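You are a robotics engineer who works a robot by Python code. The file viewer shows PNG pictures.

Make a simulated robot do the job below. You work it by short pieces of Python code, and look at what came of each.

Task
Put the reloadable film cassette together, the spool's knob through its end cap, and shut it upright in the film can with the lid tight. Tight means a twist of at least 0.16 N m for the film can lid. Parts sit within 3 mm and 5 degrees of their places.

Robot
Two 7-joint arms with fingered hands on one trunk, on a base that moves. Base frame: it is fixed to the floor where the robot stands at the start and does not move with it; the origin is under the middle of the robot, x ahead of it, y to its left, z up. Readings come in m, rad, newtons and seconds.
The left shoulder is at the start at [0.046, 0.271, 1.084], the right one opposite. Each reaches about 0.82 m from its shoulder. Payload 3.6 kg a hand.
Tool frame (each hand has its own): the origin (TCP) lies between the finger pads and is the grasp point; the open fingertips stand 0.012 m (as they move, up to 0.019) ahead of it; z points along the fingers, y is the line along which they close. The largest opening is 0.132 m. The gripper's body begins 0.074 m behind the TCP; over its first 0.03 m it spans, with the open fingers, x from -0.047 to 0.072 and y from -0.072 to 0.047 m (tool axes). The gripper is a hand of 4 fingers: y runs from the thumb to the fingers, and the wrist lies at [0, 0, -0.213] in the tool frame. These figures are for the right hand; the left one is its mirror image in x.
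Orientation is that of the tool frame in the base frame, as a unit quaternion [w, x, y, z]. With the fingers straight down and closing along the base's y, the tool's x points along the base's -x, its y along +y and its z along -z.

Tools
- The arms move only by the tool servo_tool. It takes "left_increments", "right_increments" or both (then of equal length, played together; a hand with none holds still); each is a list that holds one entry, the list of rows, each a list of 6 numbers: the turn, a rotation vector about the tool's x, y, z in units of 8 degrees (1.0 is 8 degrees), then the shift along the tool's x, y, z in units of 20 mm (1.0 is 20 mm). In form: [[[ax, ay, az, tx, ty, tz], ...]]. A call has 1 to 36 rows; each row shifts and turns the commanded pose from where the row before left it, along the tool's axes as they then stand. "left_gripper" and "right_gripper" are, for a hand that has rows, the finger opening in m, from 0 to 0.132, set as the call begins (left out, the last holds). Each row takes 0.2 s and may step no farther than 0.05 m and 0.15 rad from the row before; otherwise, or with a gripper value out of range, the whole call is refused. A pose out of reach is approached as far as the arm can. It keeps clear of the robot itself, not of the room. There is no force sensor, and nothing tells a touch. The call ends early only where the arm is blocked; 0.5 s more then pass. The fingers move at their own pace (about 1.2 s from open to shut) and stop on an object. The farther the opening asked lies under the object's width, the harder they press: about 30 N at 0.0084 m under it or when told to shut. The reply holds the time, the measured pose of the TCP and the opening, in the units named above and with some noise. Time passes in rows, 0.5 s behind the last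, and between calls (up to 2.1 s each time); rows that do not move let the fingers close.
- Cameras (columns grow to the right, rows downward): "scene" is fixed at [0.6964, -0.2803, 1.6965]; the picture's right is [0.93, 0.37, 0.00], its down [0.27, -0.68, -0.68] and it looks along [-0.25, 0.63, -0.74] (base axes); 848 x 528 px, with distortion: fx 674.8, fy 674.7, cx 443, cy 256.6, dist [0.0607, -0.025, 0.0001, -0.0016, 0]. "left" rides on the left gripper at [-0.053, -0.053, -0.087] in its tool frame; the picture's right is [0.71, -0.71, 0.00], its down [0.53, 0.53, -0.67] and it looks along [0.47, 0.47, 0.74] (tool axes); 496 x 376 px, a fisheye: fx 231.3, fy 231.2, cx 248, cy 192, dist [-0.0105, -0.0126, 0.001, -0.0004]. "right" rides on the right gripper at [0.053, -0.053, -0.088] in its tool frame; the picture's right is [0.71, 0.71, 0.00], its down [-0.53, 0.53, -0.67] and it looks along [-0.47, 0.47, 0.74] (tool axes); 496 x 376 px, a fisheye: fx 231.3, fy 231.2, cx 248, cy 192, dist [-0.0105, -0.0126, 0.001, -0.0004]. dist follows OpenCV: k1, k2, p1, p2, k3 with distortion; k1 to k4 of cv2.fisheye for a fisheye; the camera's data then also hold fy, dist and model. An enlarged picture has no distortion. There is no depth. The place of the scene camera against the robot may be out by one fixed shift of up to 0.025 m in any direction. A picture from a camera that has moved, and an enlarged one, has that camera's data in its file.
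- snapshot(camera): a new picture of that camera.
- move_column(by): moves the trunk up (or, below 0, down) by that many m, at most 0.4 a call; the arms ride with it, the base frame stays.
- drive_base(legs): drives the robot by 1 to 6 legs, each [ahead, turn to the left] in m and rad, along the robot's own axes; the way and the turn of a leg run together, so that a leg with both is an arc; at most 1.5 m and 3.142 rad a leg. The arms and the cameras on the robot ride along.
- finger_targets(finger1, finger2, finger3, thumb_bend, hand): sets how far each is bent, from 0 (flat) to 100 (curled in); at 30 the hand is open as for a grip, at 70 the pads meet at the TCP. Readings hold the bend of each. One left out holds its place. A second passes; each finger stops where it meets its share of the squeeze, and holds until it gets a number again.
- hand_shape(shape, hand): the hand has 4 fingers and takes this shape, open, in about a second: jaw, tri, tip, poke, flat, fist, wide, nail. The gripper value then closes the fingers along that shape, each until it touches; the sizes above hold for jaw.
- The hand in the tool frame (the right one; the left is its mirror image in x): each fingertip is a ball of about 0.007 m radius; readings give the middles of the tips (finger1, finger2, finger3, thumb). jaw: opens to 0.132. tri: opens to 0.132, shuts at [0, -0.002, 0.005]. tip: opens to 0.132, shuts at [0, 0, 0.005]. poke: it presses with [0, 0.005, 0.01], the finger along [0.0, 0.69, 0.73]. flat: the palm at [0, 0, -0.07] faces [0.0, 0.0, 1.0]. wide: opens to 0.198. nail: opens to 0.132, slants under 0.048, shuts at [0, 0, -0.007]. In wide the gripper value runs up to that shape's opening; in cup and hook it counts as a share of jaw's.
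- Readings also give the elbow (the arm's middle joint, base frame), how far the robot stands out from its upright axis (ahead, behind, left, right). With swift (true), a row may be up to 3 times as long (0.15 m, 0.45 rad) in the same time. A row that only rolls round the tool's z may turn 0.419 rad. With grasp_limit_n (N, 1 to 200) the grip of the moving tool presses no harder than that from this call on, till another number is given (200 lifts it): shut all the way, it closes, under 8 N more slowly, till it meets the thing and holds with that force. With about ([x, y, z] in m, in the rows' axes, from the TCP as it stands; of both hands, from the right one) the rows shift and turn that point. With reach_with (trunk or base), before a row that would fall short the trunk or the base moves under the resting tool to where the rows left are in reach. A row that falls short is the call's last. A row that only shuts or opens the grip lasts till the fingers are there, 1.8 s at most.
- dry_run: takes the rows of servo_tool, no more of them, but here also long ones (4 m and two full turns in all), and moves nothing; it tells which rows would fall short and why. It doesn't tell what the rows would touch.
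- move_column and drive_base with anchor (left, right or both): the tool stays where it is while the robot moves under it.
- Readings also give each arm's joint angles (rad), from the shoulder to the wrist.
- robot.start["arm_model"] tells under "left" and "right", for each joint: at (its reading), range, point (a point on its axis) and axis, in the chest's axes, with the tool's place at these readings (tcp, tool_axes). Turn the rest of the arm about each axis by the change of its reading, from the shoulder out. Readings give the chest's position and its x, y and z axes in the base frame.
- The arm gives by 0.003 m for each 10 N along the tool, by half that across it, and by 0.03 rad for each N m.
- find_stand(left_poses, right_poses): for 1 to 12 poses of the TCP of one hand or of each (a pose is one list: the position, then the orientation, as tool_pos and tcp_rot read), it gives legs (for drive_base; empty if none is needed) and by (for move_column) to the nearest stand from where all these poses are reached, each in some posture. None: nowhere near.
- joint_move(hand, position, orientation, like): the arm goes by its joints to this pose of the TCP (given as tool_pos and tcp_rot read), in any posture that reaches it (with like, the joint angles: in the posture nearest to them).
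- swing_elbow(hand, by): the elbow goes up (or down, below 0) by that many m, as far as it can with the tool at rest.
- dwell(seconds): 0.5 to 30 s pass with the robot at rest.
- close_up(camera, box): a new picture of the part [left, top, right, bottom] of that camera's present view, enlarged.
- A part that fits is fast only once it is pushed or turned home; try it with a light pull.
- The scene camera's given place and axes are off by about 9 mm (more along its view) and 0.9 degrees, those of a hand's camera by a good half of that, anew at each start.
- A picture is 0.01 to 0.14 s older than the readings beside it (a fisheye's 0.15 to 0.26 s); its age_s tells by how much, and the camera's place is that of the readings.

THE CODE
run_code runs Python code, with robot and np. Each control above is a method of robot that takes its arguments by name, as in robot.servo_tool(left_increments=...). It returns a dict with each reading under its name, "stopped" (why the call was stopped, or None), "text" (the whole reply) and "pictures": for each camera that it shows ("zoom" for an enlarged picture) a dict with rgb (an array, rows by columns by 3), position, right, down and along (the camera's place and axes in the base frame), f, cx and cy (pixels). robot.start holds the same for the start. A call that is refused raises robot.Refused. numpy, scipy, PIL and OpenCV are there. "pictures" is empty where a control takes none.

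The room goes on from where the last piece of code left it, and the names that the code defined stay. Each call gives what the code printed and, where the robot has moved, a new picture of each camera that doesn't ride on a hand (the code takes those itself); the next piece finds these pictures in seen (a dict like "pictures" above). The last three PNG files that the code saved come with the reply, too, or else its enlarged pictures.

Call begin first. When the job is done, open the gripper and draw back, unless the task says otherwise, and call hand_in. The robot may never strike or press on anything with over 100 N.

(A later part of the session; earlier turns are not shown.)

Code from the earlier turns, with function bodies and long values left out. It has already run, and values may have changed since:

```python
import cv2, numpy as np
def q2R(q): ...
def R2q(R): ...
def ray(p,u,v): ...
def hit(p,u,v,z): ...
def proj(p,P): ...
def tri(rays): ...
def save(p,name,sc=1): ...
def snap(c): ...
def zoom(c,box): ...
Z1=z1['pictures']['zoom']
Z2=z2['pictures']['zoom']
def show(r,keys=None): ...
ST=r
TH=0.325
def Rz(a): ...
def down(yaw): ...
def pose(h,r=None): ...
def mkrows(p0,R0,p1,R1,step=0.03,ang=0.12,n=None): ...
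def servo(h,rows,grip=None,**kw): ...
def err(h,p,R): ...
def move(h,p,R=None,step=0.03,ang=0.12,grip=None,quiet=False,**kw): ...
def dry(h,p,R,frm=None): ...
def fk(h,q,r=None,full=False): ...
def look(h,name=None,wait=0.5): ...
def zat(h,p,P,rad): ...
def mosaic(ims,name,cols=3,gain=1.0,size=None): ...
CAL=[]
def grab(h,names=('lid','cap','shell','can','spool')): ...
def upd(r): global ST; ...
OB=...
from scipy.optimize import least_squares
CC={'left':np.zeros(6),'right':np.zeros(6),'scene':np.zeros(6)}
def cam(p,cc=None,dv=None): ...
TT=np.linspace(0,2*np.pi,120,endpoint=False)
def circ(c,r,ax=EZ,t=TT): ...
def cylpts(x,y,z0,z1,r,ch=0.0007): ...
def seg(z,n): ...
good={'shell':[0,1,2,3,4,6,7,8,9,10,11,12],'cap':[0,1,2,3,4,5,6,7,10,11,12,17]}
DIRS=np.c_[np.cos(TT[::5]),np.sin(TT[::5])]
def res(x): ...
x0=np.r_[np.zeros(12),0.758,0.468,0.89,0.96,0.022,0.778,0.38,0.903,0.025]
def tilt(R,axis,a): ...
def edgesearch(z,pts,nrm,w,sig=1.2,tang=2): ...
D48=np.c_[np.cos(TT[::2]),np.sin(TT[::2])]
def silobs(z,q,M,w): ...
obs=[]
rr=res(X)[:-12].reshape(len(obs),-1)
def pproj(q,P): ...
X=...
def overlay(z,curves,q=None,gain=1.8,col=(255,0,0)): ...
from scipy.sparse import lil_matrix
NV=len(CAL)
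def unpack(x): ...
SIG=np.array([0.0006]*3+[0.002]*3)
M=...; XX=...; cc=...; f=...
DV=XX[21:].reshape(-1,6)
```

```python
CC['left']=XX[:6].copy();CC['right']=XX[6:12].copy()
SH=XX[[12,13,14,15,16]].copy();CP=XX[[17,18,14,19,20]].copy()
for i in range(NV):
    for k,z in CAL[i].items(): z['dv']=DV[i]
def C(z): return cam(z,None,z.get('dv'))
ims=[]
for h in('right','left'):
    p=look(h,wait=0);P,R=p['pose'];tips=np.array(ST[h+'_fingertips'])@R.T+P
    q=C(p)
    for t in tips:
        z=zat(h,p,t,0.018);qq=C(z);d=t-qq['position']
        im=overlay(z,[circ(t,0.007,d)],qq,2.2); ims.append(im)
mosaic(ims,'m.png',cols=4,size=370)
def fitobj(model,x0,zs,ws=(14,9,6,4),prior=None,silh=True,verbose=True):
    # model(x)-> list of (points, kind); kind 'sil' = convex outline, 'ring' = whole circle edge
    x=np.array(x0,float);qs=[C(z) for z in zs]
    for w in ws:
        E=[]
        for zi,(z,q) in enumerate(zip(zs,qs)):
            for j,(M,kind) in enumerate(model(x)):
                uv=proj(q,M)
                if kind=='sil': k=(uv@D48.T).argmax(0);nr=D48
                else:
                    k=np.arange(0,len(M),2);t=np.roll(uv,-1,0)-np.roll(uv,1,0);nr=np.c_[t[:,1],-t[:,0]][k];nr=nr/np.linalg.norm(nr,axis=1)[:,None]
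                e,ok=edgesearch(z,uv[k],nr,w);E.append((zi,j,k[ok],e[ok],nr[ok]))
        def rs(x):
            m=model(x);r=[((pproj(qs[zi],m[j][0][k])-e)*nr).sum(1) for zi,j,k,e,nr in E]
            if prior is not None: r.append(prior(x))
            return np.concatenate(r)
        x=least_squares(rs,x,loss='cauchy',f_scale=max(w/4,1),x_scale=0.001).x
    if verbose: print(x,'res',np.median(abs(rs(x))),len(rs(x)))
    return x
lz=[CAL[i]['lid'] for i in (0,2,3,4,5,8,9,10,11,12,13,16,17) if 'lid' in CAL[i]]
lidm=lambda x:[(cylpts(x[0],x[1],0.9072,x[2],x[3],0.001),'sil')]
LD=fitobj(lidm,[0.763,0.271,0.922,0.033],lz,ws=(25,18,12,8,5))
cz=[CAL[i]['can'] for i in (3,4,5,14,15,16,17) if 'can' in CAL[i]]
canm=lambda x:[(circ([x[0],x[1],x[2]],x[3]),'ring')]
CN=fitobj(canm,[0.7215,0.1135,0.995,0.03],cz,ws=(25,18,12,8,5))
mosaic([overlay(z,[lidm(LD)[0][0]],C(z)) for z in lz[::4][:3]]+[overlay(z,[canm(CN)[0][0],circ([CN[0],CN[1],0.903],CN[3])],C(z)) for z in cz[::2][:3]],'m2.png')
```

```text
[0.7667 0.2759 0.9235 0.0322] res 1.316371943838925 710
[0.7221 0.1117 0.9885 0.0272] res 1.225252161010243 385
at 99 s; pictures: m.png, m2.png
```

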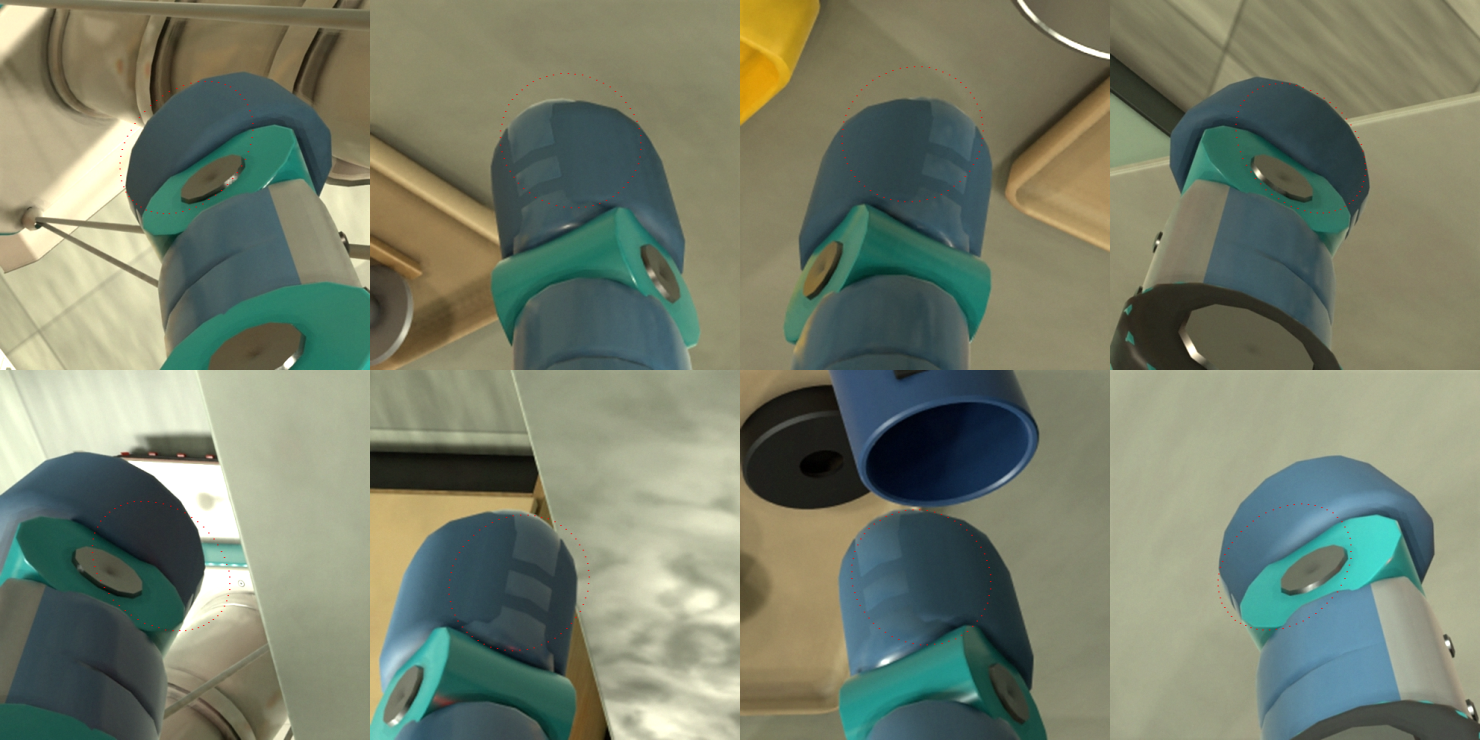

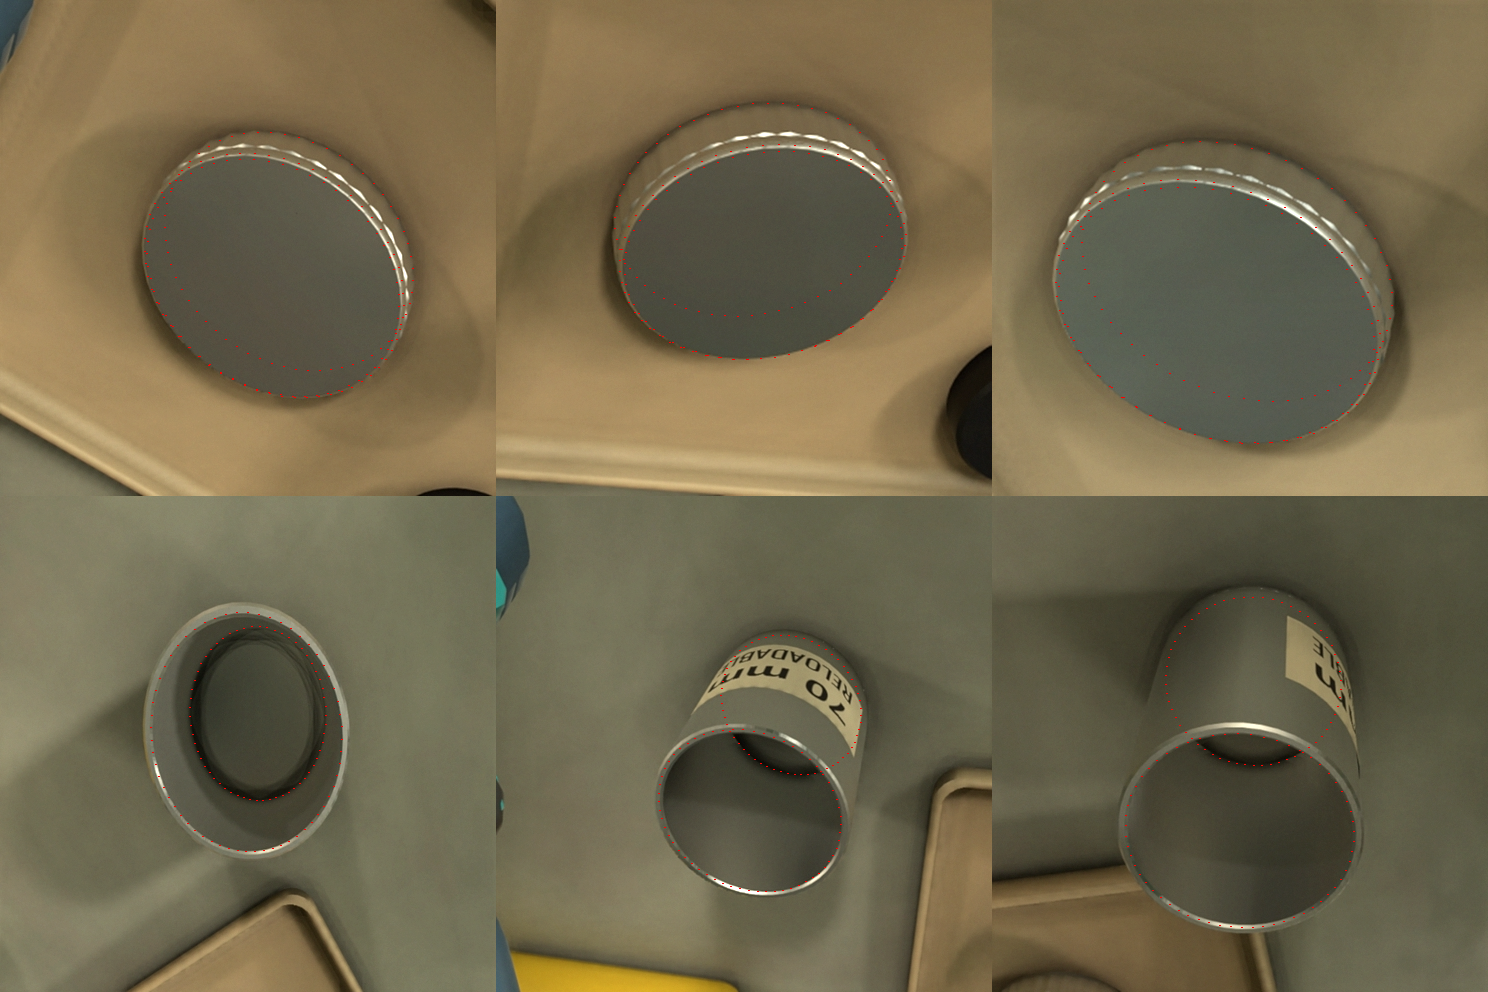

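```python
def scal(zs_models,x0):
    pass
# scene camera calibration from the four round parts
sf=snap('scene');sf['hand']='scene'
zs={'shell':zoom('scene',[615,220,700,295]),'cap':zoom('scene',[625,285,695,340]),'lid':zoom('scene',[600,335,680,400])}
for z in zs.values(): z['hand']='scene'
zs['can']=Z2
MM={'shell':cylpts(*SH,0.0005),'cap':cylpts(*CP,0.001),'lid':lidm(LD)[0][0],'can':circ(CN[:3],CN[3]+0.0022)}
pp=[(np.r_[SH[:2],SH[3]],(659,242)),(np.r_[CP[:2],CP[3]],(658.7,311.5)),(LD[:3],(638,364.5)),(CN[:3],(584,435))]
def rs(c):
    q=cam(sf,{'scene':c}); return np.r_[np.concatenate([proj(q,P)[0]-uv for P,uv in pp]),c/np.array([.02]*3+[.015]*3)]
c=least_squares(rs,np.zeros(6),x_scale=0.001).x;print(c,rs(c))
for w in(10,6,4):
    E=[(n,)+silobs(z,cam(z,{'scene':c}),MM[n],w) for n,z in zs.items()]
    def rs(c): return np.concatenate([((pproj(cam(zs[n],{'scene':c}),M[k])-e)*nr).sum(1)/4 for n,M,k,e,nr in E]+[c/np.array([.02]*3+[.015]*3)])
    c=least_squares(rs,c,x_scale=0.001,loss='soft_l1',f_scale=0.5).x;print(c,np.median(abs(rs(c)))*4)
CC['scene']=c
PT=np.array([0.64,0.26,1.04]);ims=[];HZ={}
def szoom(P,rad):
    q=C(sf);uv=proj(q,P)[0];k=q['f']*rad/np.linalg.norm(np.array(P)-q['position'])
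    z=zoom('scene',np.round([max(0,uv[0]-k),max(0,uv[1]-k),min(848,uv[0]+k),min(528,uv[1]+k)]));z['hand']='scene';return z
for h,yaw,park,py in(('right',TH,[0.55,-0.12,1.12],TH),('left',TH+np.pi,[0.55,0.60,1.12],TH+2.4)):
    move(h,PT+[0,0,0.04],down(yaw),grip=0.04);move(h,PT,down(yaw));upd(robot.dwell(seconds=0.5))
    z=szoom(PT,0.05);P,R=pose(h);tips=np.array(ST[h+'_fingertips'])@R.T+P;print(ST[h+'_fingertips'],ST[h+'_bend'])
    q=C(z);ims.append(overlay(z,[circ(t,0.007,t-q['position']) for t in tips],q));HZ[h]=(z,tips,look(h,wait=0))
    move(h,park,down(py))
mosaic(ims,'m.png');mosaic([HZ[h][2] for h in HZ],'m2.png',gain=1.5)
```

```text
[ 0.0077  0.0125  0.0003 -0.0053  0.0035  0.0042] [ 0.2072  0.0899 -0.1988  0.1915  0.0073 -0.3542  0.011   0.1136  0.386
  0.6227  0.0133 -0.3539  0.23    0.2827]
[ 0.0082  0.0072 -0.0055 -0.0091  0.0007  0.0088] 1.2378898790464605
[ 0.0045  0.0097 -0.0031 -0.0073  0.0047  0.0066] 0.8874088441521668
[ 0.0035  0.0111 -0.0029 -0.006   0.0057  0.0062] 0.9380306345447385
right at [0.6425 0.259  1.0818] err mm [-2.5  1.  -1.8] deg [-0.113  -0.0185 -0.134 ] w 0.0356
right at [0.6394 0.2591 1.0402] err mm [ 0.6  0.9 -0.2] deg [-0.2263 -0.0371  0.4315] w 0.0399
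[[0.0252, 0.0, 0.0045], [-0.0006, 0.0268, 0.0054], [-0.0255, -0.0004, 0.0044], [-0.0006, -0.0265, 0.0045]] [58.0, 58.0, 58.0, 58.0]
NOTE: ['right hand out of reach, approached as far as the arm can: row 12 (row 12: joint 3, 4 at its end (1 is at the shoulder); short by 0.027 m and 0.0 rad)']
right at [ 0.571  -0.0393  1.1055] err mm [-21.  -80.7  14.5] deg [ 0.0556 -0.3391 -0.134 ] w 0.0399
left at [0.637  0.2603 1.0809] err mm [ 3.  -0.3 -0.9] deg [-0.1131 -0.0185  0.3183] w 0.0405
left at [0.6409 0.2603 1.0396] err mm [-0.9 -0.3  0.4] deg [ 0.2263  0.0371 -0.2658] w 0.0405
[[-0.0252, 0.0003, 0.0048], [-0.0002, 0.0265, 0.0052], [0.0254, -0.0001, 0.0044], [-0.001, -0.0258, 0.0051]] [58.0, 58.0, 58.0, 58.0]
left at [0.5491 0.6008 1.1191] err mm [ 0.9 -0.8  0.9] deg [-0.1122  0.0237  0.0323] w 0.0405
at 113 s; pictures: scene, m.png, m2.png
```

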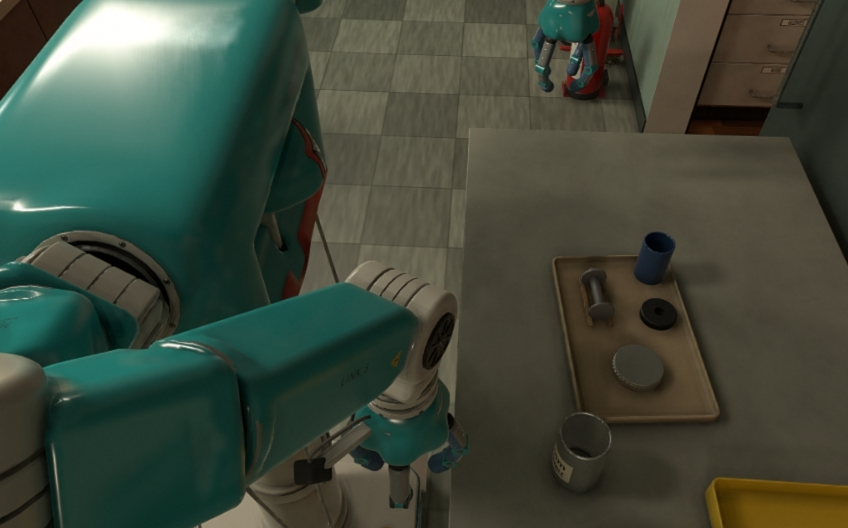

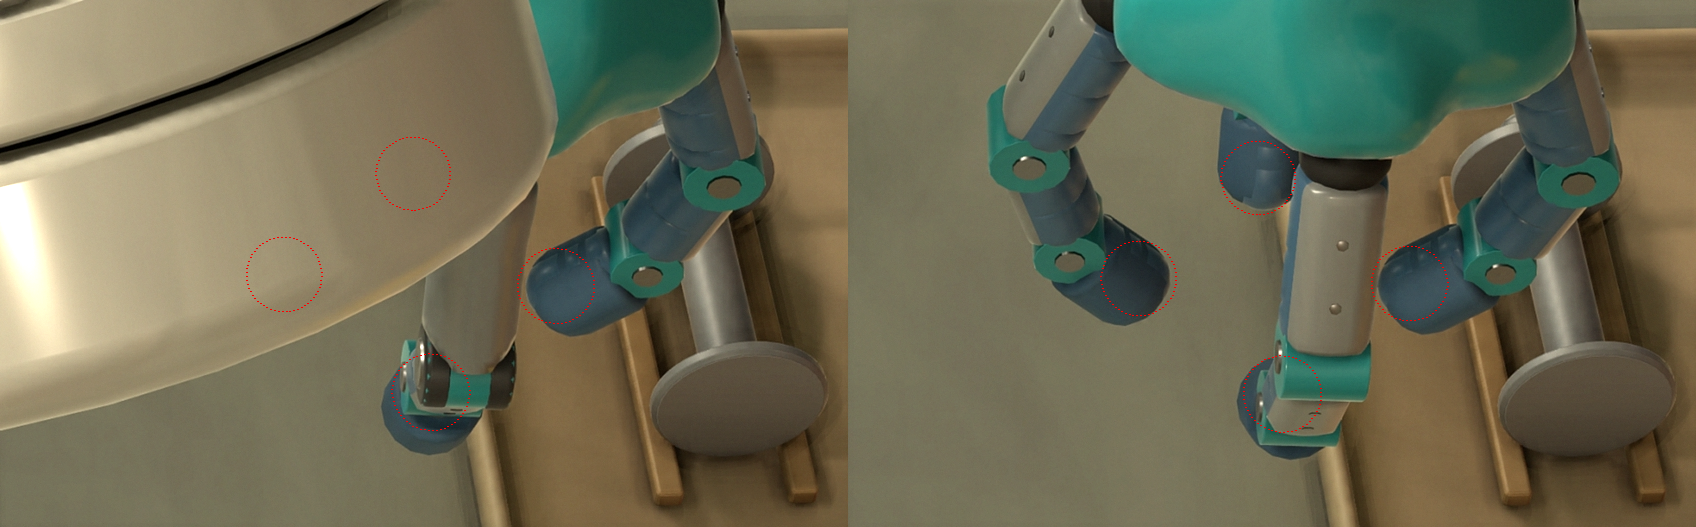

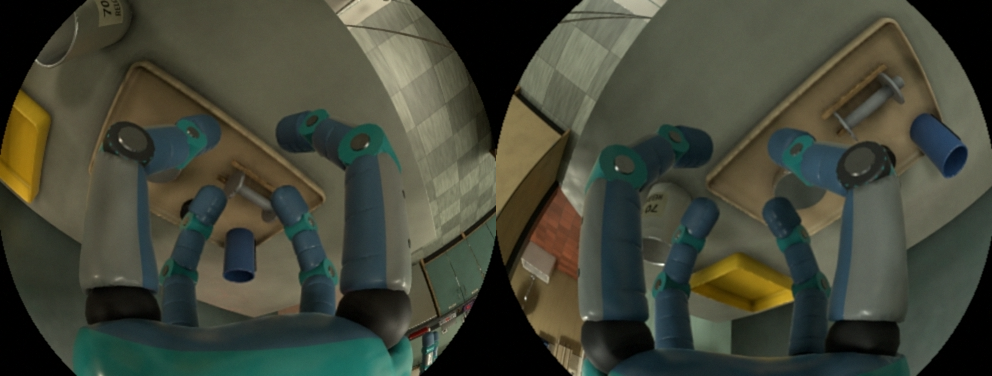

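```python
OB['shell']=(np.array([SH[0],SH[1],0.95]),0.05);OB['cap']=(np.r_[CP[:2],0.914],0.036);OB['spool']=(np.array([0.687,0.378,0.925]),0.055)
n0=len(CAL)
move('left',[0.70,0.48,1.08],down(TH+2.4),grip=0.132)
for P,yaw in [([SH[0],SH[1],1.01],TH+3.5),([SH[0],SH[1],1.01],TH+1.9),([SH[0],SH[1],1.01],TH+0.3),([0.755,0.40,1.01],TH-1.0)]:
    move('left',P,down(yaw),ang=0.14); CAL.append(grab('left',('shell','cap','spool')))
move('left',[0.74,0.42,1.09],down(TH+1.0));move('left',[0.55,0.60,1.12],down(TH+2.4))
move('right',[0.70,0.28,1.08],down(TH),grip=0.132)
for P,yaw in [([0.735,0.375,1.01],TH+0.3),([0.735,0.355,1.01],TH+1.6),([0.72,0.37,1.01],TH-1.0),([0.72,0.36,1.01],TH-2.5)]:
    move('right',P,down(yaw),ang=0.14); CAL.append(grab('right',('shell','cap','spool')))
move('right',[0.68,0.28,1.09],down(TH-0.5))
mosaic([c['full'] for c in CAL[n0:]],'m.png',gain=1.5,cols=4);print(n0,[list(c) for c in CAL[n0:]])
```

```text
left at [0.7015 0.4788 1.0825] err mm [-1.5  1.2 -2.5] deg [-0.2006  0.1596 -0.0799] w 0.1323
left at [0.753  0.4539 1.0086] err mm [0.1038 1.2366 1.4   ] deg [ 0.4389 -0.2086  0.1492] w 0.1323
left at [0.7527 0.4563 1.0097] err mm [ 0.4038 -1.1634  0.3   ] deg [-0.0507 -0.1027  0.0497] w 0.1323
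left at [0.7526 0.4541 1.0105] err mm [ 0.5038  1.0366 -0.5   ] deg [-0.2919 -0.2147  0.1721] w 0.1323
left at [0.7571 0.4001 1.0101] err mm [-2.1 -0.1 -0.1] deg [ 0.0702 -0.1461  0.2245] w 0.1323
left at [0.7387 0.4206 1.091 ] err mm [ 1.3 -0.6 -1. ] deg [-0.141   0.1807 -0.2753] w 0.1323
left at [0.5505 0.5988 1.1196] err mm [-0.5  1.2  0.4] deg [0.0237 0.1121 0.1444] w 0.1323
right at [0.7013 0.2777 1.0795] err mm [-1.3  2.3  0.5] deg [0.0946 0.1317 0.3183] w 0.1315
NOTE: ["right hand out of reach, approached as far as the arm can: row 4 (row 4: the arm would meet the robot's body; short by 0.006 m and 0.017 rad)"]
right at [0.7269 0.3538 1.0277] err mm [  8.1  21.2 -17.7] deg [ 0.2886 -0.1477  4.1237] w 0.1315
right at [0.7345 0.3539 1.0112] err mm [ 0.5  1.1 -1.2] deg [-0.3191 -0.0571 -0.3226] w 0.1315
NOTE: ["right hand out of reach, approached as far as the arm can: row 8 (row 8: the arm would meet the robot's body; short by 0.001 m and 0.122 rad)"]
right at [0.7306 0.3594 1.0108] err mm [-10.6  10.6  -0.8] deg [  0.2061   0.1997 -93.4444] w 0.1315
right at [0.7182 0.3604 1.0093] err mm [ 1.8 -0.4  0.7] deg [ 0.0532 -0.1015  0.3556] w 0.1315
right at [0.6807 0.2805 1.0901] err mm [-0.7 -0.5 -0.1] deg [-0.1042  0.1242 -0.271 ] w 0.1315
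24 [['full', 'shell', 'cap', 'spool'], ['full', 'shell', 'cap', 'spool'], ['full', 'shell', 'cap', 'spool'], ['full', 'shell', 'cap', 'spool'], ['full', 'shell', 'cap', 'spool'], ['full', 'shell', 'cap', 'spool'], ['full', 'shell', 'cap', 'spool'], ['full', 'cap', 'spool']]
at 154 s; pictures: scene, m.png
```

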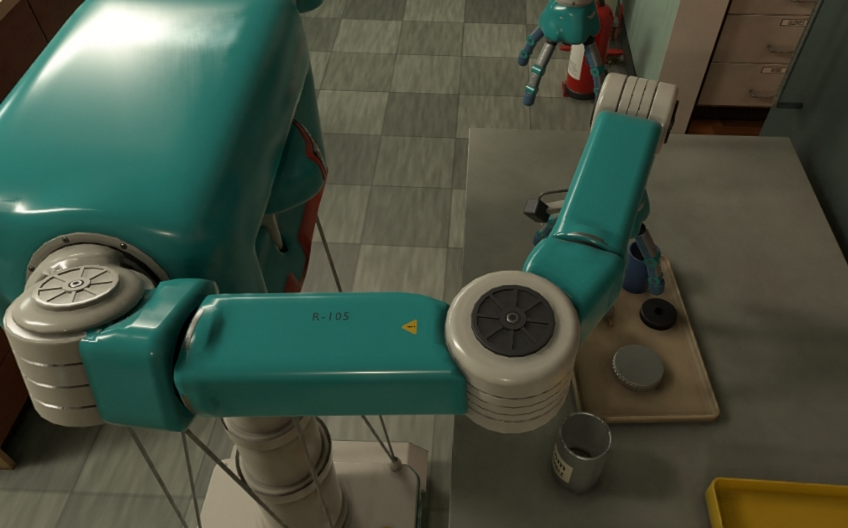

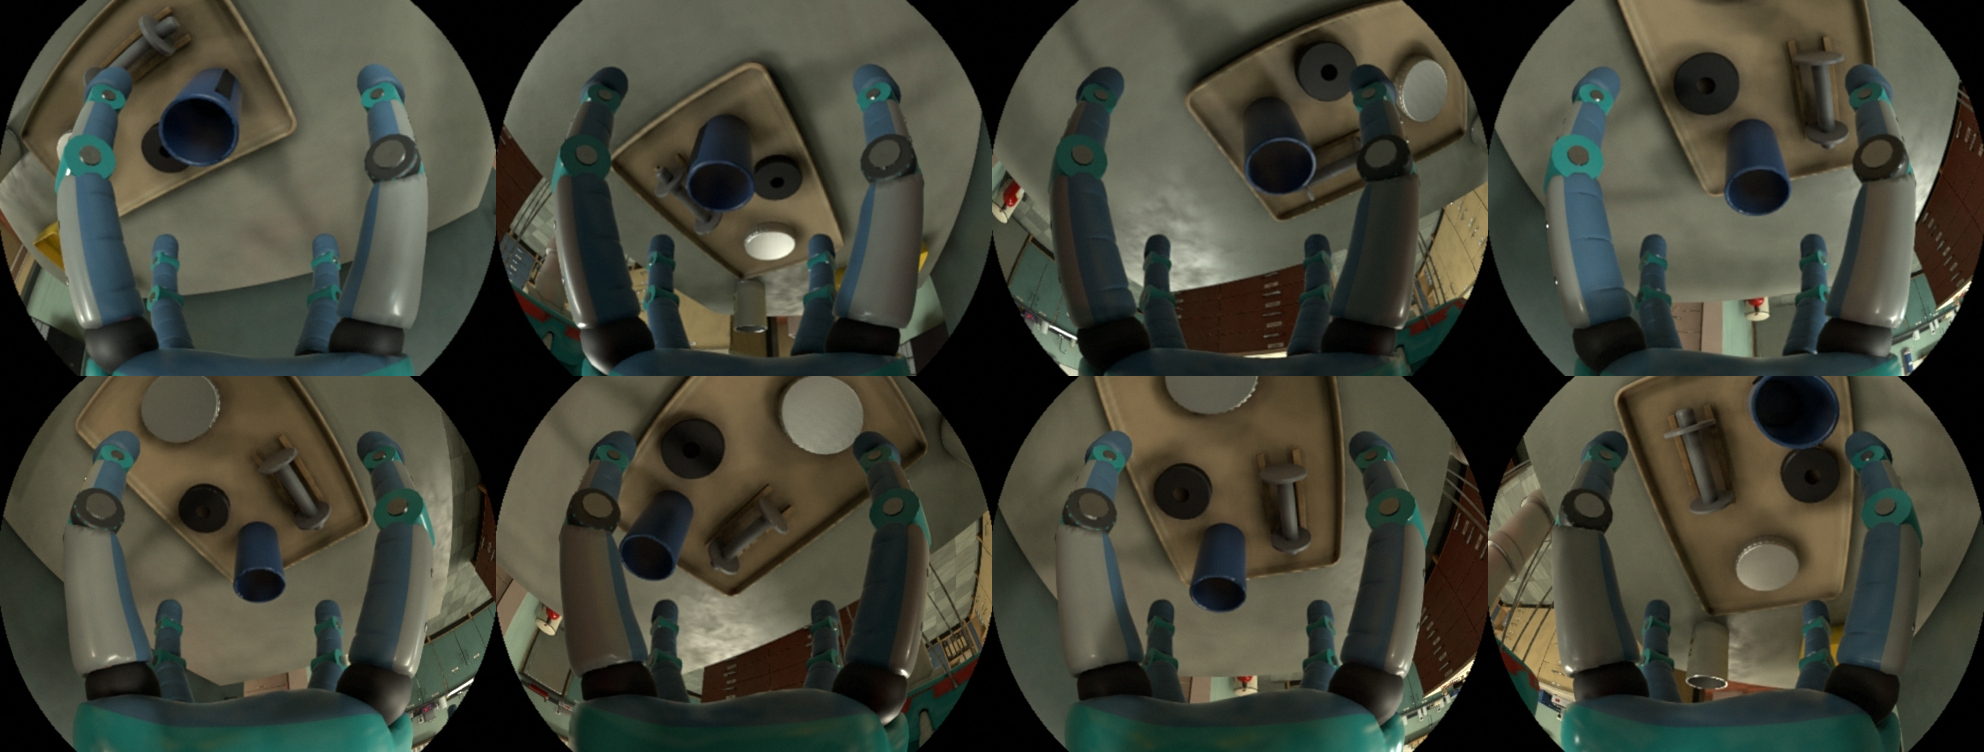

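```python
NV=len(CAL)
use={'shell':good['shell']+[24,25,26,27,28,29,30],'cap':good['cap']+[27,28,29,30,31,13,9,25,26],'lid':[0,2,3,4,5,8,9,10,11,12,13,16,17],'can':[3,4,5,14,15,16,17]}
def unpack3(x):
    cc={'left':x[0:6],'right':x[6:12],'scene':np.zeros(6)}
    M={'shell':cylpts(x[12],x[13],x[14],x[15],x[16],0.0005),'cap':cylpts(x[17],x[18],x[14],x[19],x[20],0.001),
       'lid':cylpts(x[21],x[22],x[14],x[23],x[24],0.001),'can':circ(x[25:28],x[28])}
    return cc,M
NG=29
Y=np.r_[XX[:21],LD,CN,XX[21:],np.zeros((NV-24)*6)]
for w in (18,12,8,5,4):
    cc,M=unpack3(Y);EO=[];DV=Y[NG:].reshape(-1,6)
    for n in use:
        for i in use[n]:
            if n not in CAL[i]: continue
            z=CAL[i][n];_,k,e,nr=silobs(z,cam(z,cc,DV[i]),M[n],w if n in('shell','cap') else min(w,8));EO.append((n,i,k,e,nr))
    def res3(x):
        cc,M=unpack3(x);r=[];DV=x[NG:].reshape(-1,6)
        for n,i,k,e,nr in EO:
            d=((pproj(cam(CAL[i][n],cc,DV[i]),M[n][k])-e)*nr).sum(1); c=w/4
            r.append(np.sign(d)*np.sqrt(c*c*np.log1p((d/c)**2))/(2.0 if n in('shell','cap') else 5))
        r.append(x[:12]/np.array([.004]*3+[.007]*3+[.004]*3+[.007]*3)); r.append((DV/SIG).ravel())
        return np.concatenate(r)
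    m=len(res3(Y));S_=lil_matrix((m,len(Y)));S_[:,:NG]=1;a=0
    for n,i,k,e,nr in EO: S_[a:a+len(k),NG+6*i:NG+6*i+6]=1;a+=len(k)
    for j in range(NV*6): S_[a+12+j,NG+j]=1
    from scipy.optimize._numdiff import approx_derivative,group_columns
    g=group_columns(S_)
    f=least_squares(res3,Y,jac=lambda x:approx_derivative(res3,x,method='2-point',abs_step=1e-7,sparsity=(S_,g)).toarray(),x_scale=0.001,max_nfev=20);Y=f.x
print(Y[:6],Y[6:12],Y[12:NG],np.median(abs(res3(Y)))*2)
print(np.sqrt(np.diag(np.linalg.inv(f.jac.T@f.jac)))[:NG]*1000)
DV=Y[NG:].reshape(-1,6);print(np.round(DV[24:]*1000,1),DV.std(0)*1000)
CC['left']=Y[:6].copy();CC['right']=Y[6:12].copy();SH=Y[12:17].copy();CP=Y[[17,18,14,19,20]].copy();LD=Y[21:25].copy();CN=Y[25:29].copy();ZT=Y[14]
for i in range(NV):
    for k,z in CAL[i].items(): z['dv']=DV[i]
mosaic([CAL[i]['spool'] for i in (4,11,24,27,28,31)],'m.png',gain=1.8)
```

```text
[ 0.0012 -0.002   0.0084 -0.0013  0.0061  0.0026] [ 0.0002  0.0047  0.0074 -0.003  -0.0026 -0.003 ] [0.753  0.4553 0.907  0.9782 0.0223 0.7783 0.3793 0.918  0.0255 0.7667
 0.2759 0.9234 0.0322 0.7223 0.1118 0.9885 0.0272] 0.2958317471309055
[0.3783 0.536  0.5281 1.4141 1.6186 1.3915 0.3321 0.5315 0.4957 1.3326
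 1.3832 1.2096 0.2118 0.2284 0.6556 0.6316 0.0512 0.1816 0.1739 0.6632
 0.0479 0.2301 0.2193 0.7145 0.1139 0.3517 0.3718 0.7435 0.1139]
[[-0.1 -0.2  0.  -0.3  0.2 -0.2]
 [ 0.3  0.3  0.4 -0.  -0.5  0.3]
 [ 0.3 -0.2  0.3 -0.7 -0.5  0.3]
 [ 0.6  0.4 -0.1  0.7 -1.1 -0.3]
 [-0.  -0.1 -0.1 -0.2  0.1 -0. ]
 [-0.4 -0.4  0.1 -0.8  0.9  0.3]
 [-0.2 -0.1 -0.3 -0.6  0.3  0.5]
 [-0.7 -0.3  0.5 -1.1  0.9 -0.6]] [0.4091 0.3917 0.271  0.8727 0.8075 1.0238]
at 154 s; pictures: m.png
```

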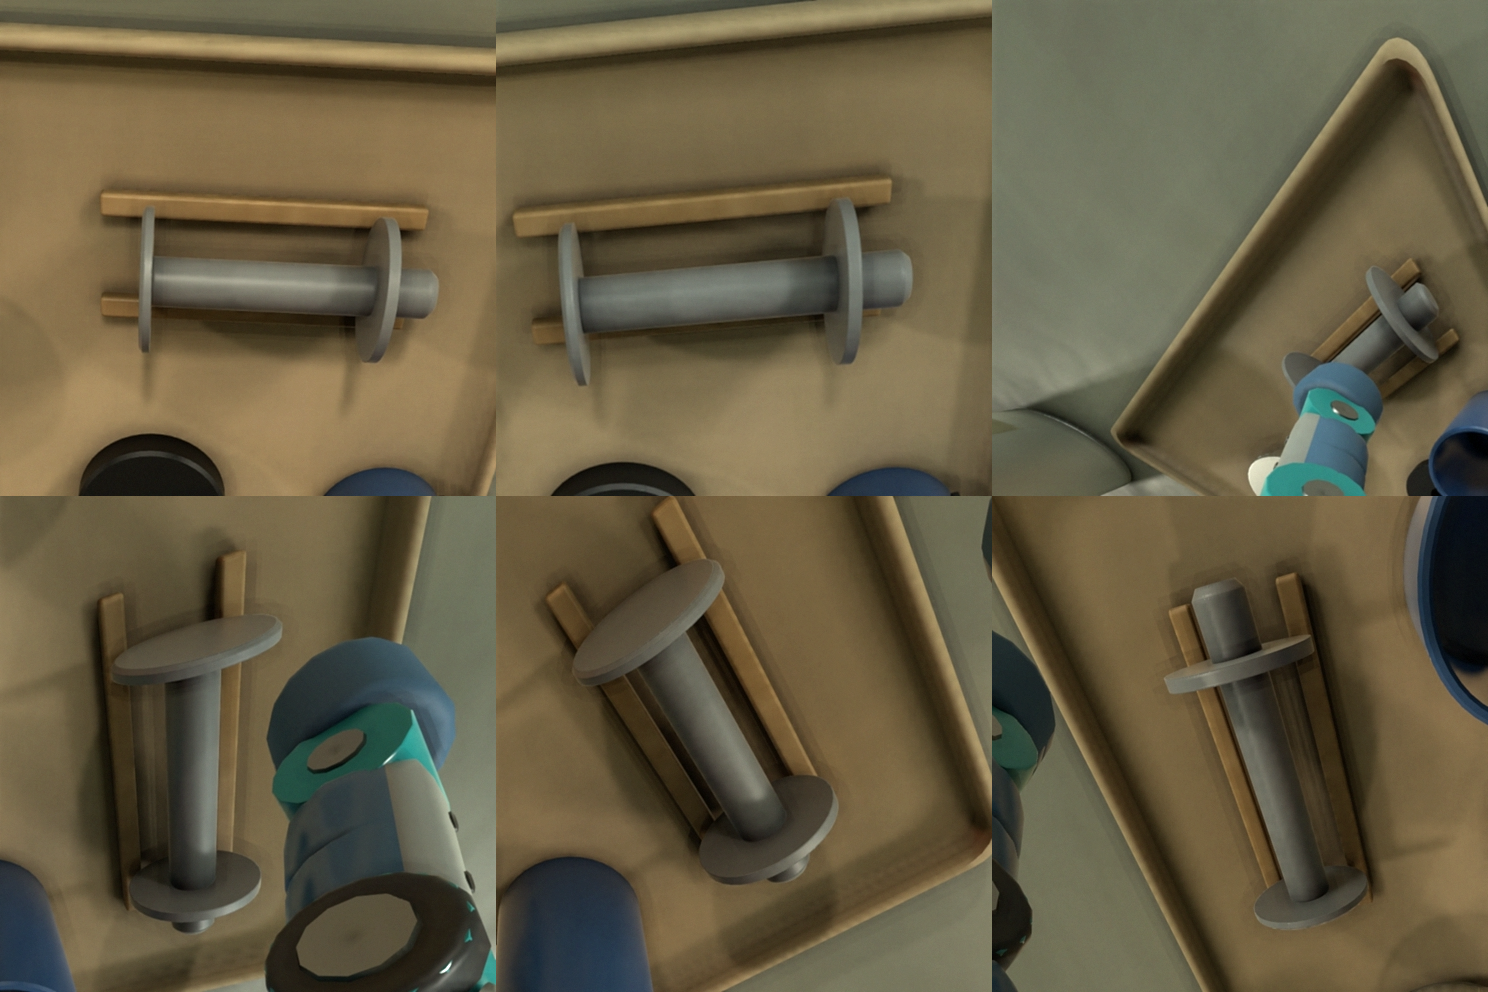

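```python
def tp(l): return tri([ray(C(CAL[i]['spool']),u,v) for i,u,v in l])
b,e1=tp([(4,143,280),(11,571-496,305),(27,197,646-496),(28,646-496,620-496)])
t,e2=tp([(4,434,295),(11,908-496,277),(31,1215-992,590-496),(24,1424-992,298)])
print(b,e1,t,e2,np.linalg.norm(t-b))
def spoolm(b,ax,L1,L2,rf,rk,th=0.003):
    ax=np.array(ax)/np.linalg.norm(ax)
    f1=np.vstack([circ(b,rf,ax),circ(b+ax*th,rf,ax)]);f2=np.vstack([circ(b+ax*(L1-th),rf,ax),circ(b+ax*L1,rf,ax)])
    kn=np.vstack([circ(b+ax*L2,rk-0.0012,ax),circ(b+ax*(L2-0.0015),rk,ax)])
    return f1,f2,kn
def sm(x):
    ax=np.array([np.cos(x[3]),np.sin(x[3]),x[4]])
    f1,f2,kn=spoolm(x[:3],ax,x[5],np.linalg.norm(t-b),x[6],0.0065,x[7]);return [(f1,'sil'),(f2,'sil')]
sz=[CAL[i]['spool'] for i in (0,1,4,6,10,11,12,27,28,30,31)]
SP=fitobj(sm,np.r_[b,np.arctan2((t-b)[1],(t-b)[0]),0,0.068,0.019,0.003],sz,ws=(12,8,5,3))
ax=np.array([np.cos(SP[3]),np.sin(SP[3]),SP[4]])
mosaic([overlay(CAL[i]['spool'],list(spoolm(SP[:3],ax,SP[5],np.linalg.norm(t-b),SP[6],0.0065,SP[7])),C(CAL[i]['spool'])) for i in (4,11,24,27,28,31)],'m.png')
hole=fitobj(lambda x:[(circ([CP[0],CP[1],x[1]],x[0]),'ring')],[0.0072,CP[3]],[CAL[i]['cap'] for i in (4,6,7,27,28,30)],ws=(6,4))
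inner=fitobj(lambda x:[(circ([SH[0],SH[1],x[1]],x[0]),'ring')],[0.0200,SH[3]-0.0005],[CAL[i]['shell'] for i in (6,7,8,9,24,25,26,27)],ws=(4,3))
mosaic([overlay(CAL[i]['shell'],[circ([SH[0],SH[1],inner[1]],inner[0])],C(CAL[i]['shell']),2.5) for i in (24,25)]+[overlay(CAL[27]['cap'],[circ([CP[0],CP[1],hole[1]],hole[0])],C(CAL[27]['cap']),3)],'m2.png')
```

```text
[0.7008 0.3425 0.9279] [np.float64(0.00035961770453097356), np.float64(0.00038531964576985145), np.float64(3.0862783543004436e-05), np.float64(0.0003853816463368865)] [0.671  0.4146 0.929 ] [np.float64(0.0006317534189643568), np.float64(0.0009243693693606908), np.float64(0.0010355507161011923), np.float64(0.0009383880475113454)] 0.07797320307711499
[ 0.7017  0.3423  0.9262  1.9636 -0.0022  0.0654  0.0186  0.0028] res 0.5674595891294479 1261
[0.007  0.9177] res 0.7469991372419366 359
[0.0199 0.9775] res 0.32680336326171533 211
at 154 s; pictures: m.png, m2.png
```

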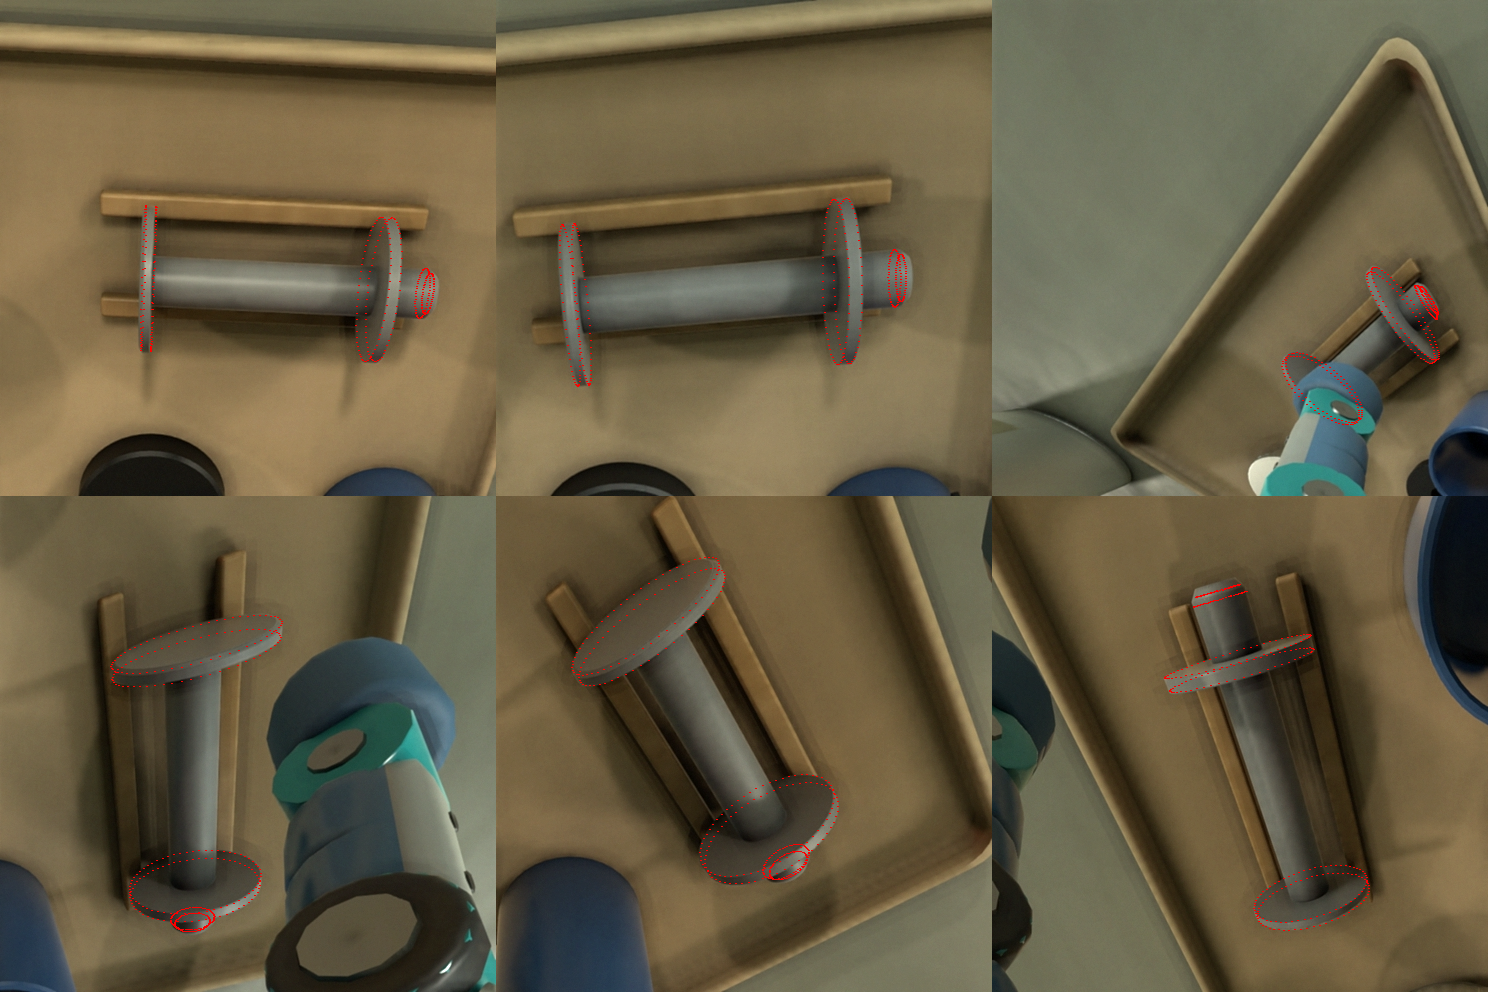

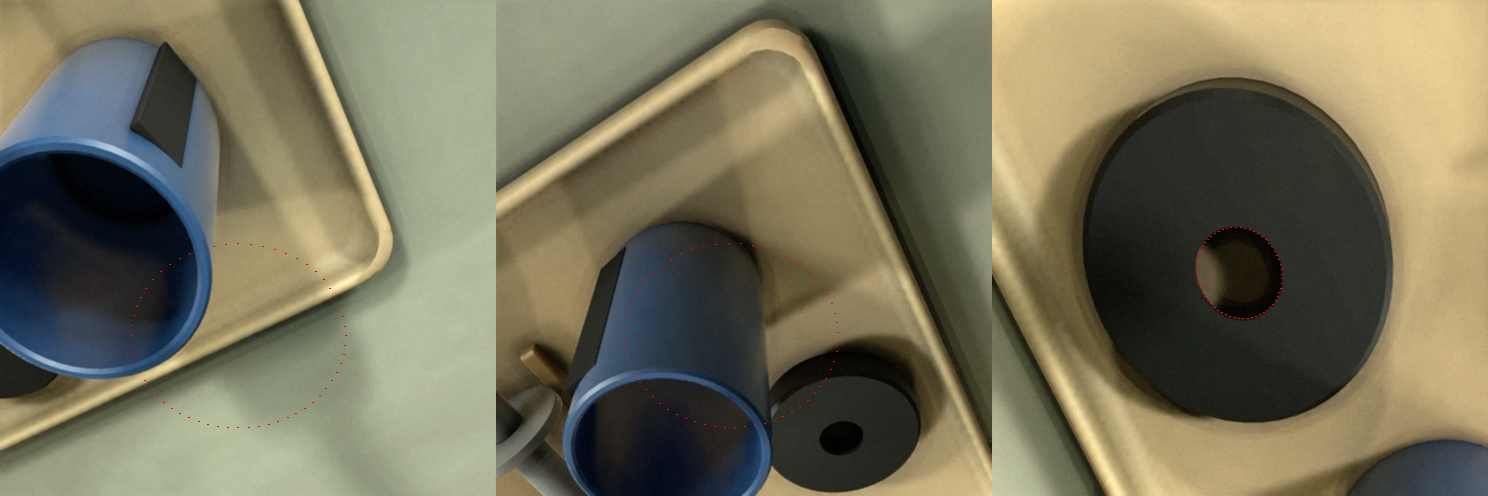

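```python
SH0=SH.copy()
def shell_in(z,x0=None):
    pts=seg(z,'shell');q=C(z)
    H,W=z['rgb'].shape[:2]
    h=(pts@DIRS.T).max(0);e=pts[(pts@DIRS.T).argmax(0)];ok=(e[:,0]>5)&(e[:,0]<W-6)&(e[:,1]>5)&(e[:,1]<H-6)
    x=least_squares(lambda x:((pproj(q,cylpts(x[0],x[1],*SH0[2:],0.0005))@DIRS.T).max(0)-h)[ok],SH0[:2],loss='soft_l1',f_scale=2,x_scale=0.001).x
    return fitobj(lambda x:[(cylpts(x[0],x[1],*SH0[2:],0.0005),'sil')],x,[z],ws=(12,8,5,3),verbose=False)
for i in range(24,31):
    z=dict(CAL[i]['shell']);z.pop('dv');print(i,shell_in(z))
move('right',[0.62,0.05,1.12],down(TH))
a=zoom('scene',[560,215,720,345]);a['hand']='scene'
print('scene',shell_in(a))
mosaic([Z1,a],'m.png',gain=1.4)
```

```text
24 [0.7358 0.4302]
25 [0.7355 0.4295]
26 [0.7315 0.4284]
27 [0.735  0.4301]
28 [0.7362 0.4308]
29 [0.7125 0.5002]
30 [0.7362 0.4312]
right at [0.6197 0.05   1.119 ] err mm [0.3 0.  1. ] deg [-0.1502  0.2076  0.2052] w 0.1315
scene [0.7359 0.4307]
at 156 s; pictures: scene, m.png
```

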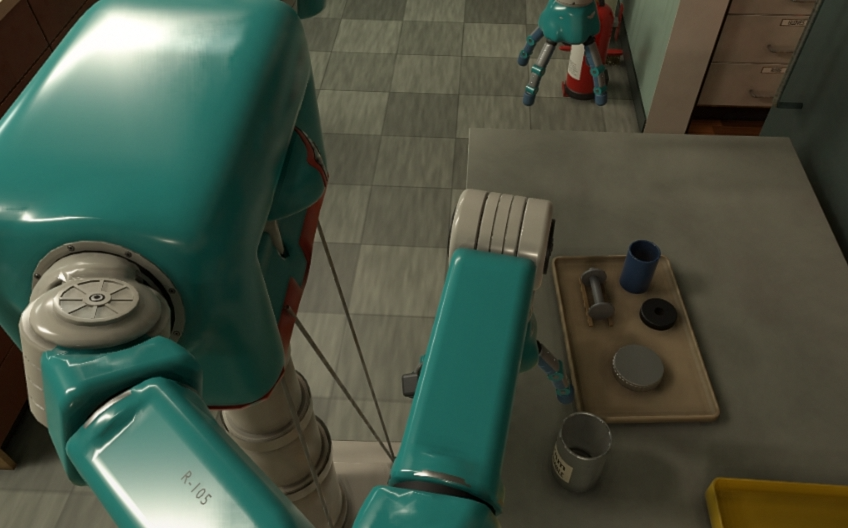

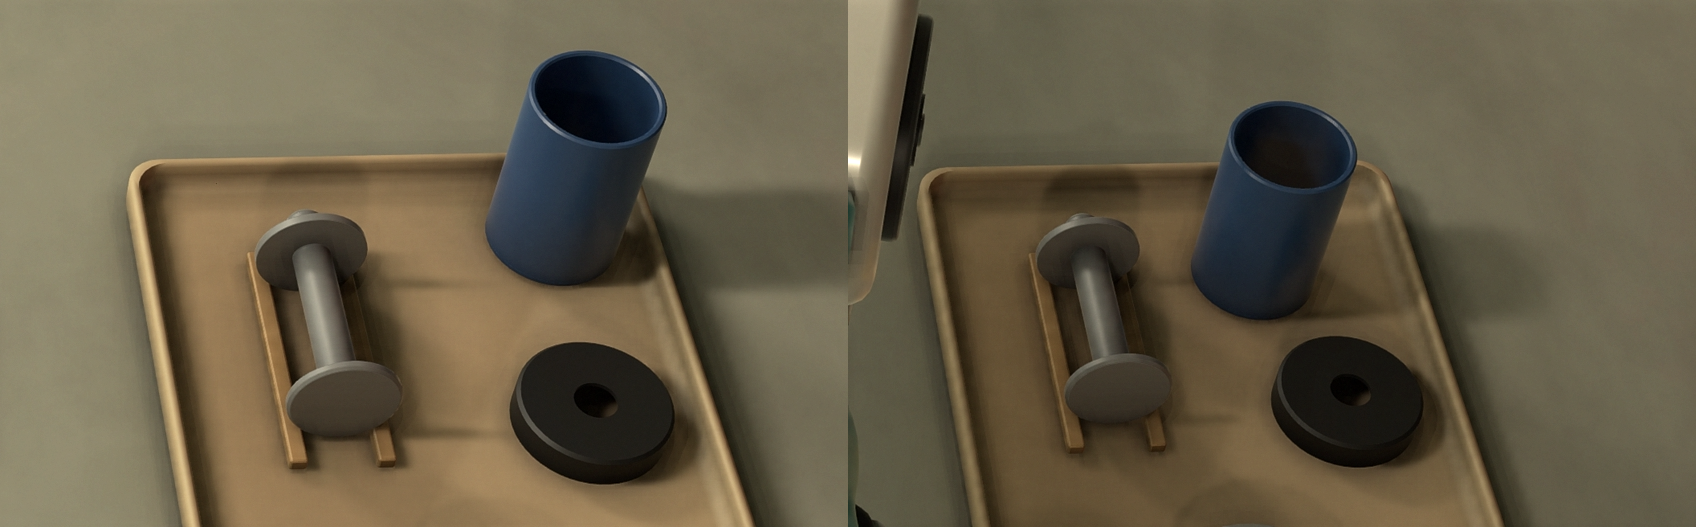

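```python
SH[:2]=[0.7358,0.4305]
def grip(h,w,n=3,**kw):
    r=servo(h,[[0]*6]*n,w,**kw); return r
def fing(h): print(h,ST[h+'_shape'],'w',ST[h+'_grip_width'],ST[h+'_bend'],ST[h+'_fingertips'])
move('left',[0.60,0.33,1.10],down(TH+np.pi))
ims=[]
for shp,ws in(('tip',(0.04,0.013)),('nail',(0.048,0.025,0.013)),('jaw',(0.013,))):
    upd(robot.hand_shape(shape=shp,hand='left'))
    for w in ws:
        grip('left',w,7);fing('left');ims.append(szoom(pose('left')[0]+[0,0,0.02],0.07))
mosaic(ims,'m.png',gain=1.6,size=400)
```

```text
left at [0.5997 0.3311 1.1012] err mm [ 0.3 -1.1 -1.2] deg [ 0.1317 -0.0946 -0.2658] w 0.1323
left tip w 0.0399 [8.0, 58.0, 10.0, 58.0] [[-0.0915, -0.0003, -0.0063], [-0.0006, 0.0256, 0.0058], [0.0917, -0.0005, -0.0047], [0.0002, -0.0262, 0.0048]]
left tip w 0.0132 [8.0, 66.0, 6.0, 66.0] [[-0.0935, -0.0001, -0.0058], [0.0, 0.0128, 0.0046], [0.0961, 0.0004, -0.01], [0.0004, -0.0133, 0.0057]]
left nail w 0.0487 [6.0, 59.0, 7.0, 48.0] [[-0.0957, -0.0007, -0.0089], [-0.0003, 0.0307, -0.0071], [0.0938, -0.0006, -0.0081], [-0.0002, -0.0306, -0.0061]]
left nail w 0.0236 [5.0, 68.0, 11.0, 56.0] [[-0.0958, -0.0005, -0.0106], [-0.0001, 0.0197, -0.0071], [0.0906, 0.0003, -0.004], [0.0004, -0.0195, -0.007]]
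left nail w 0.0136 [8.0, 72.0, 6.0, 60.0] [[-0.0934, 0.0002, -0.0078], [0.0001, 0.0128, -0.0067], [0.0933, -0.0004, -0.0083], [0.0007, -0.0133, -0.0068]]
left jaw w 0.0136 [66.0, 66.0, 66.0, 66.0] [[-0.0135, 0.0005, 0.0051], [-0.0003, 0.0131, 0.0048], [0.0131, 0.0003, 0.0051], [0.0003, -0.0132, 0.0045]]
at 178 s; pictures: scene, m.png
```

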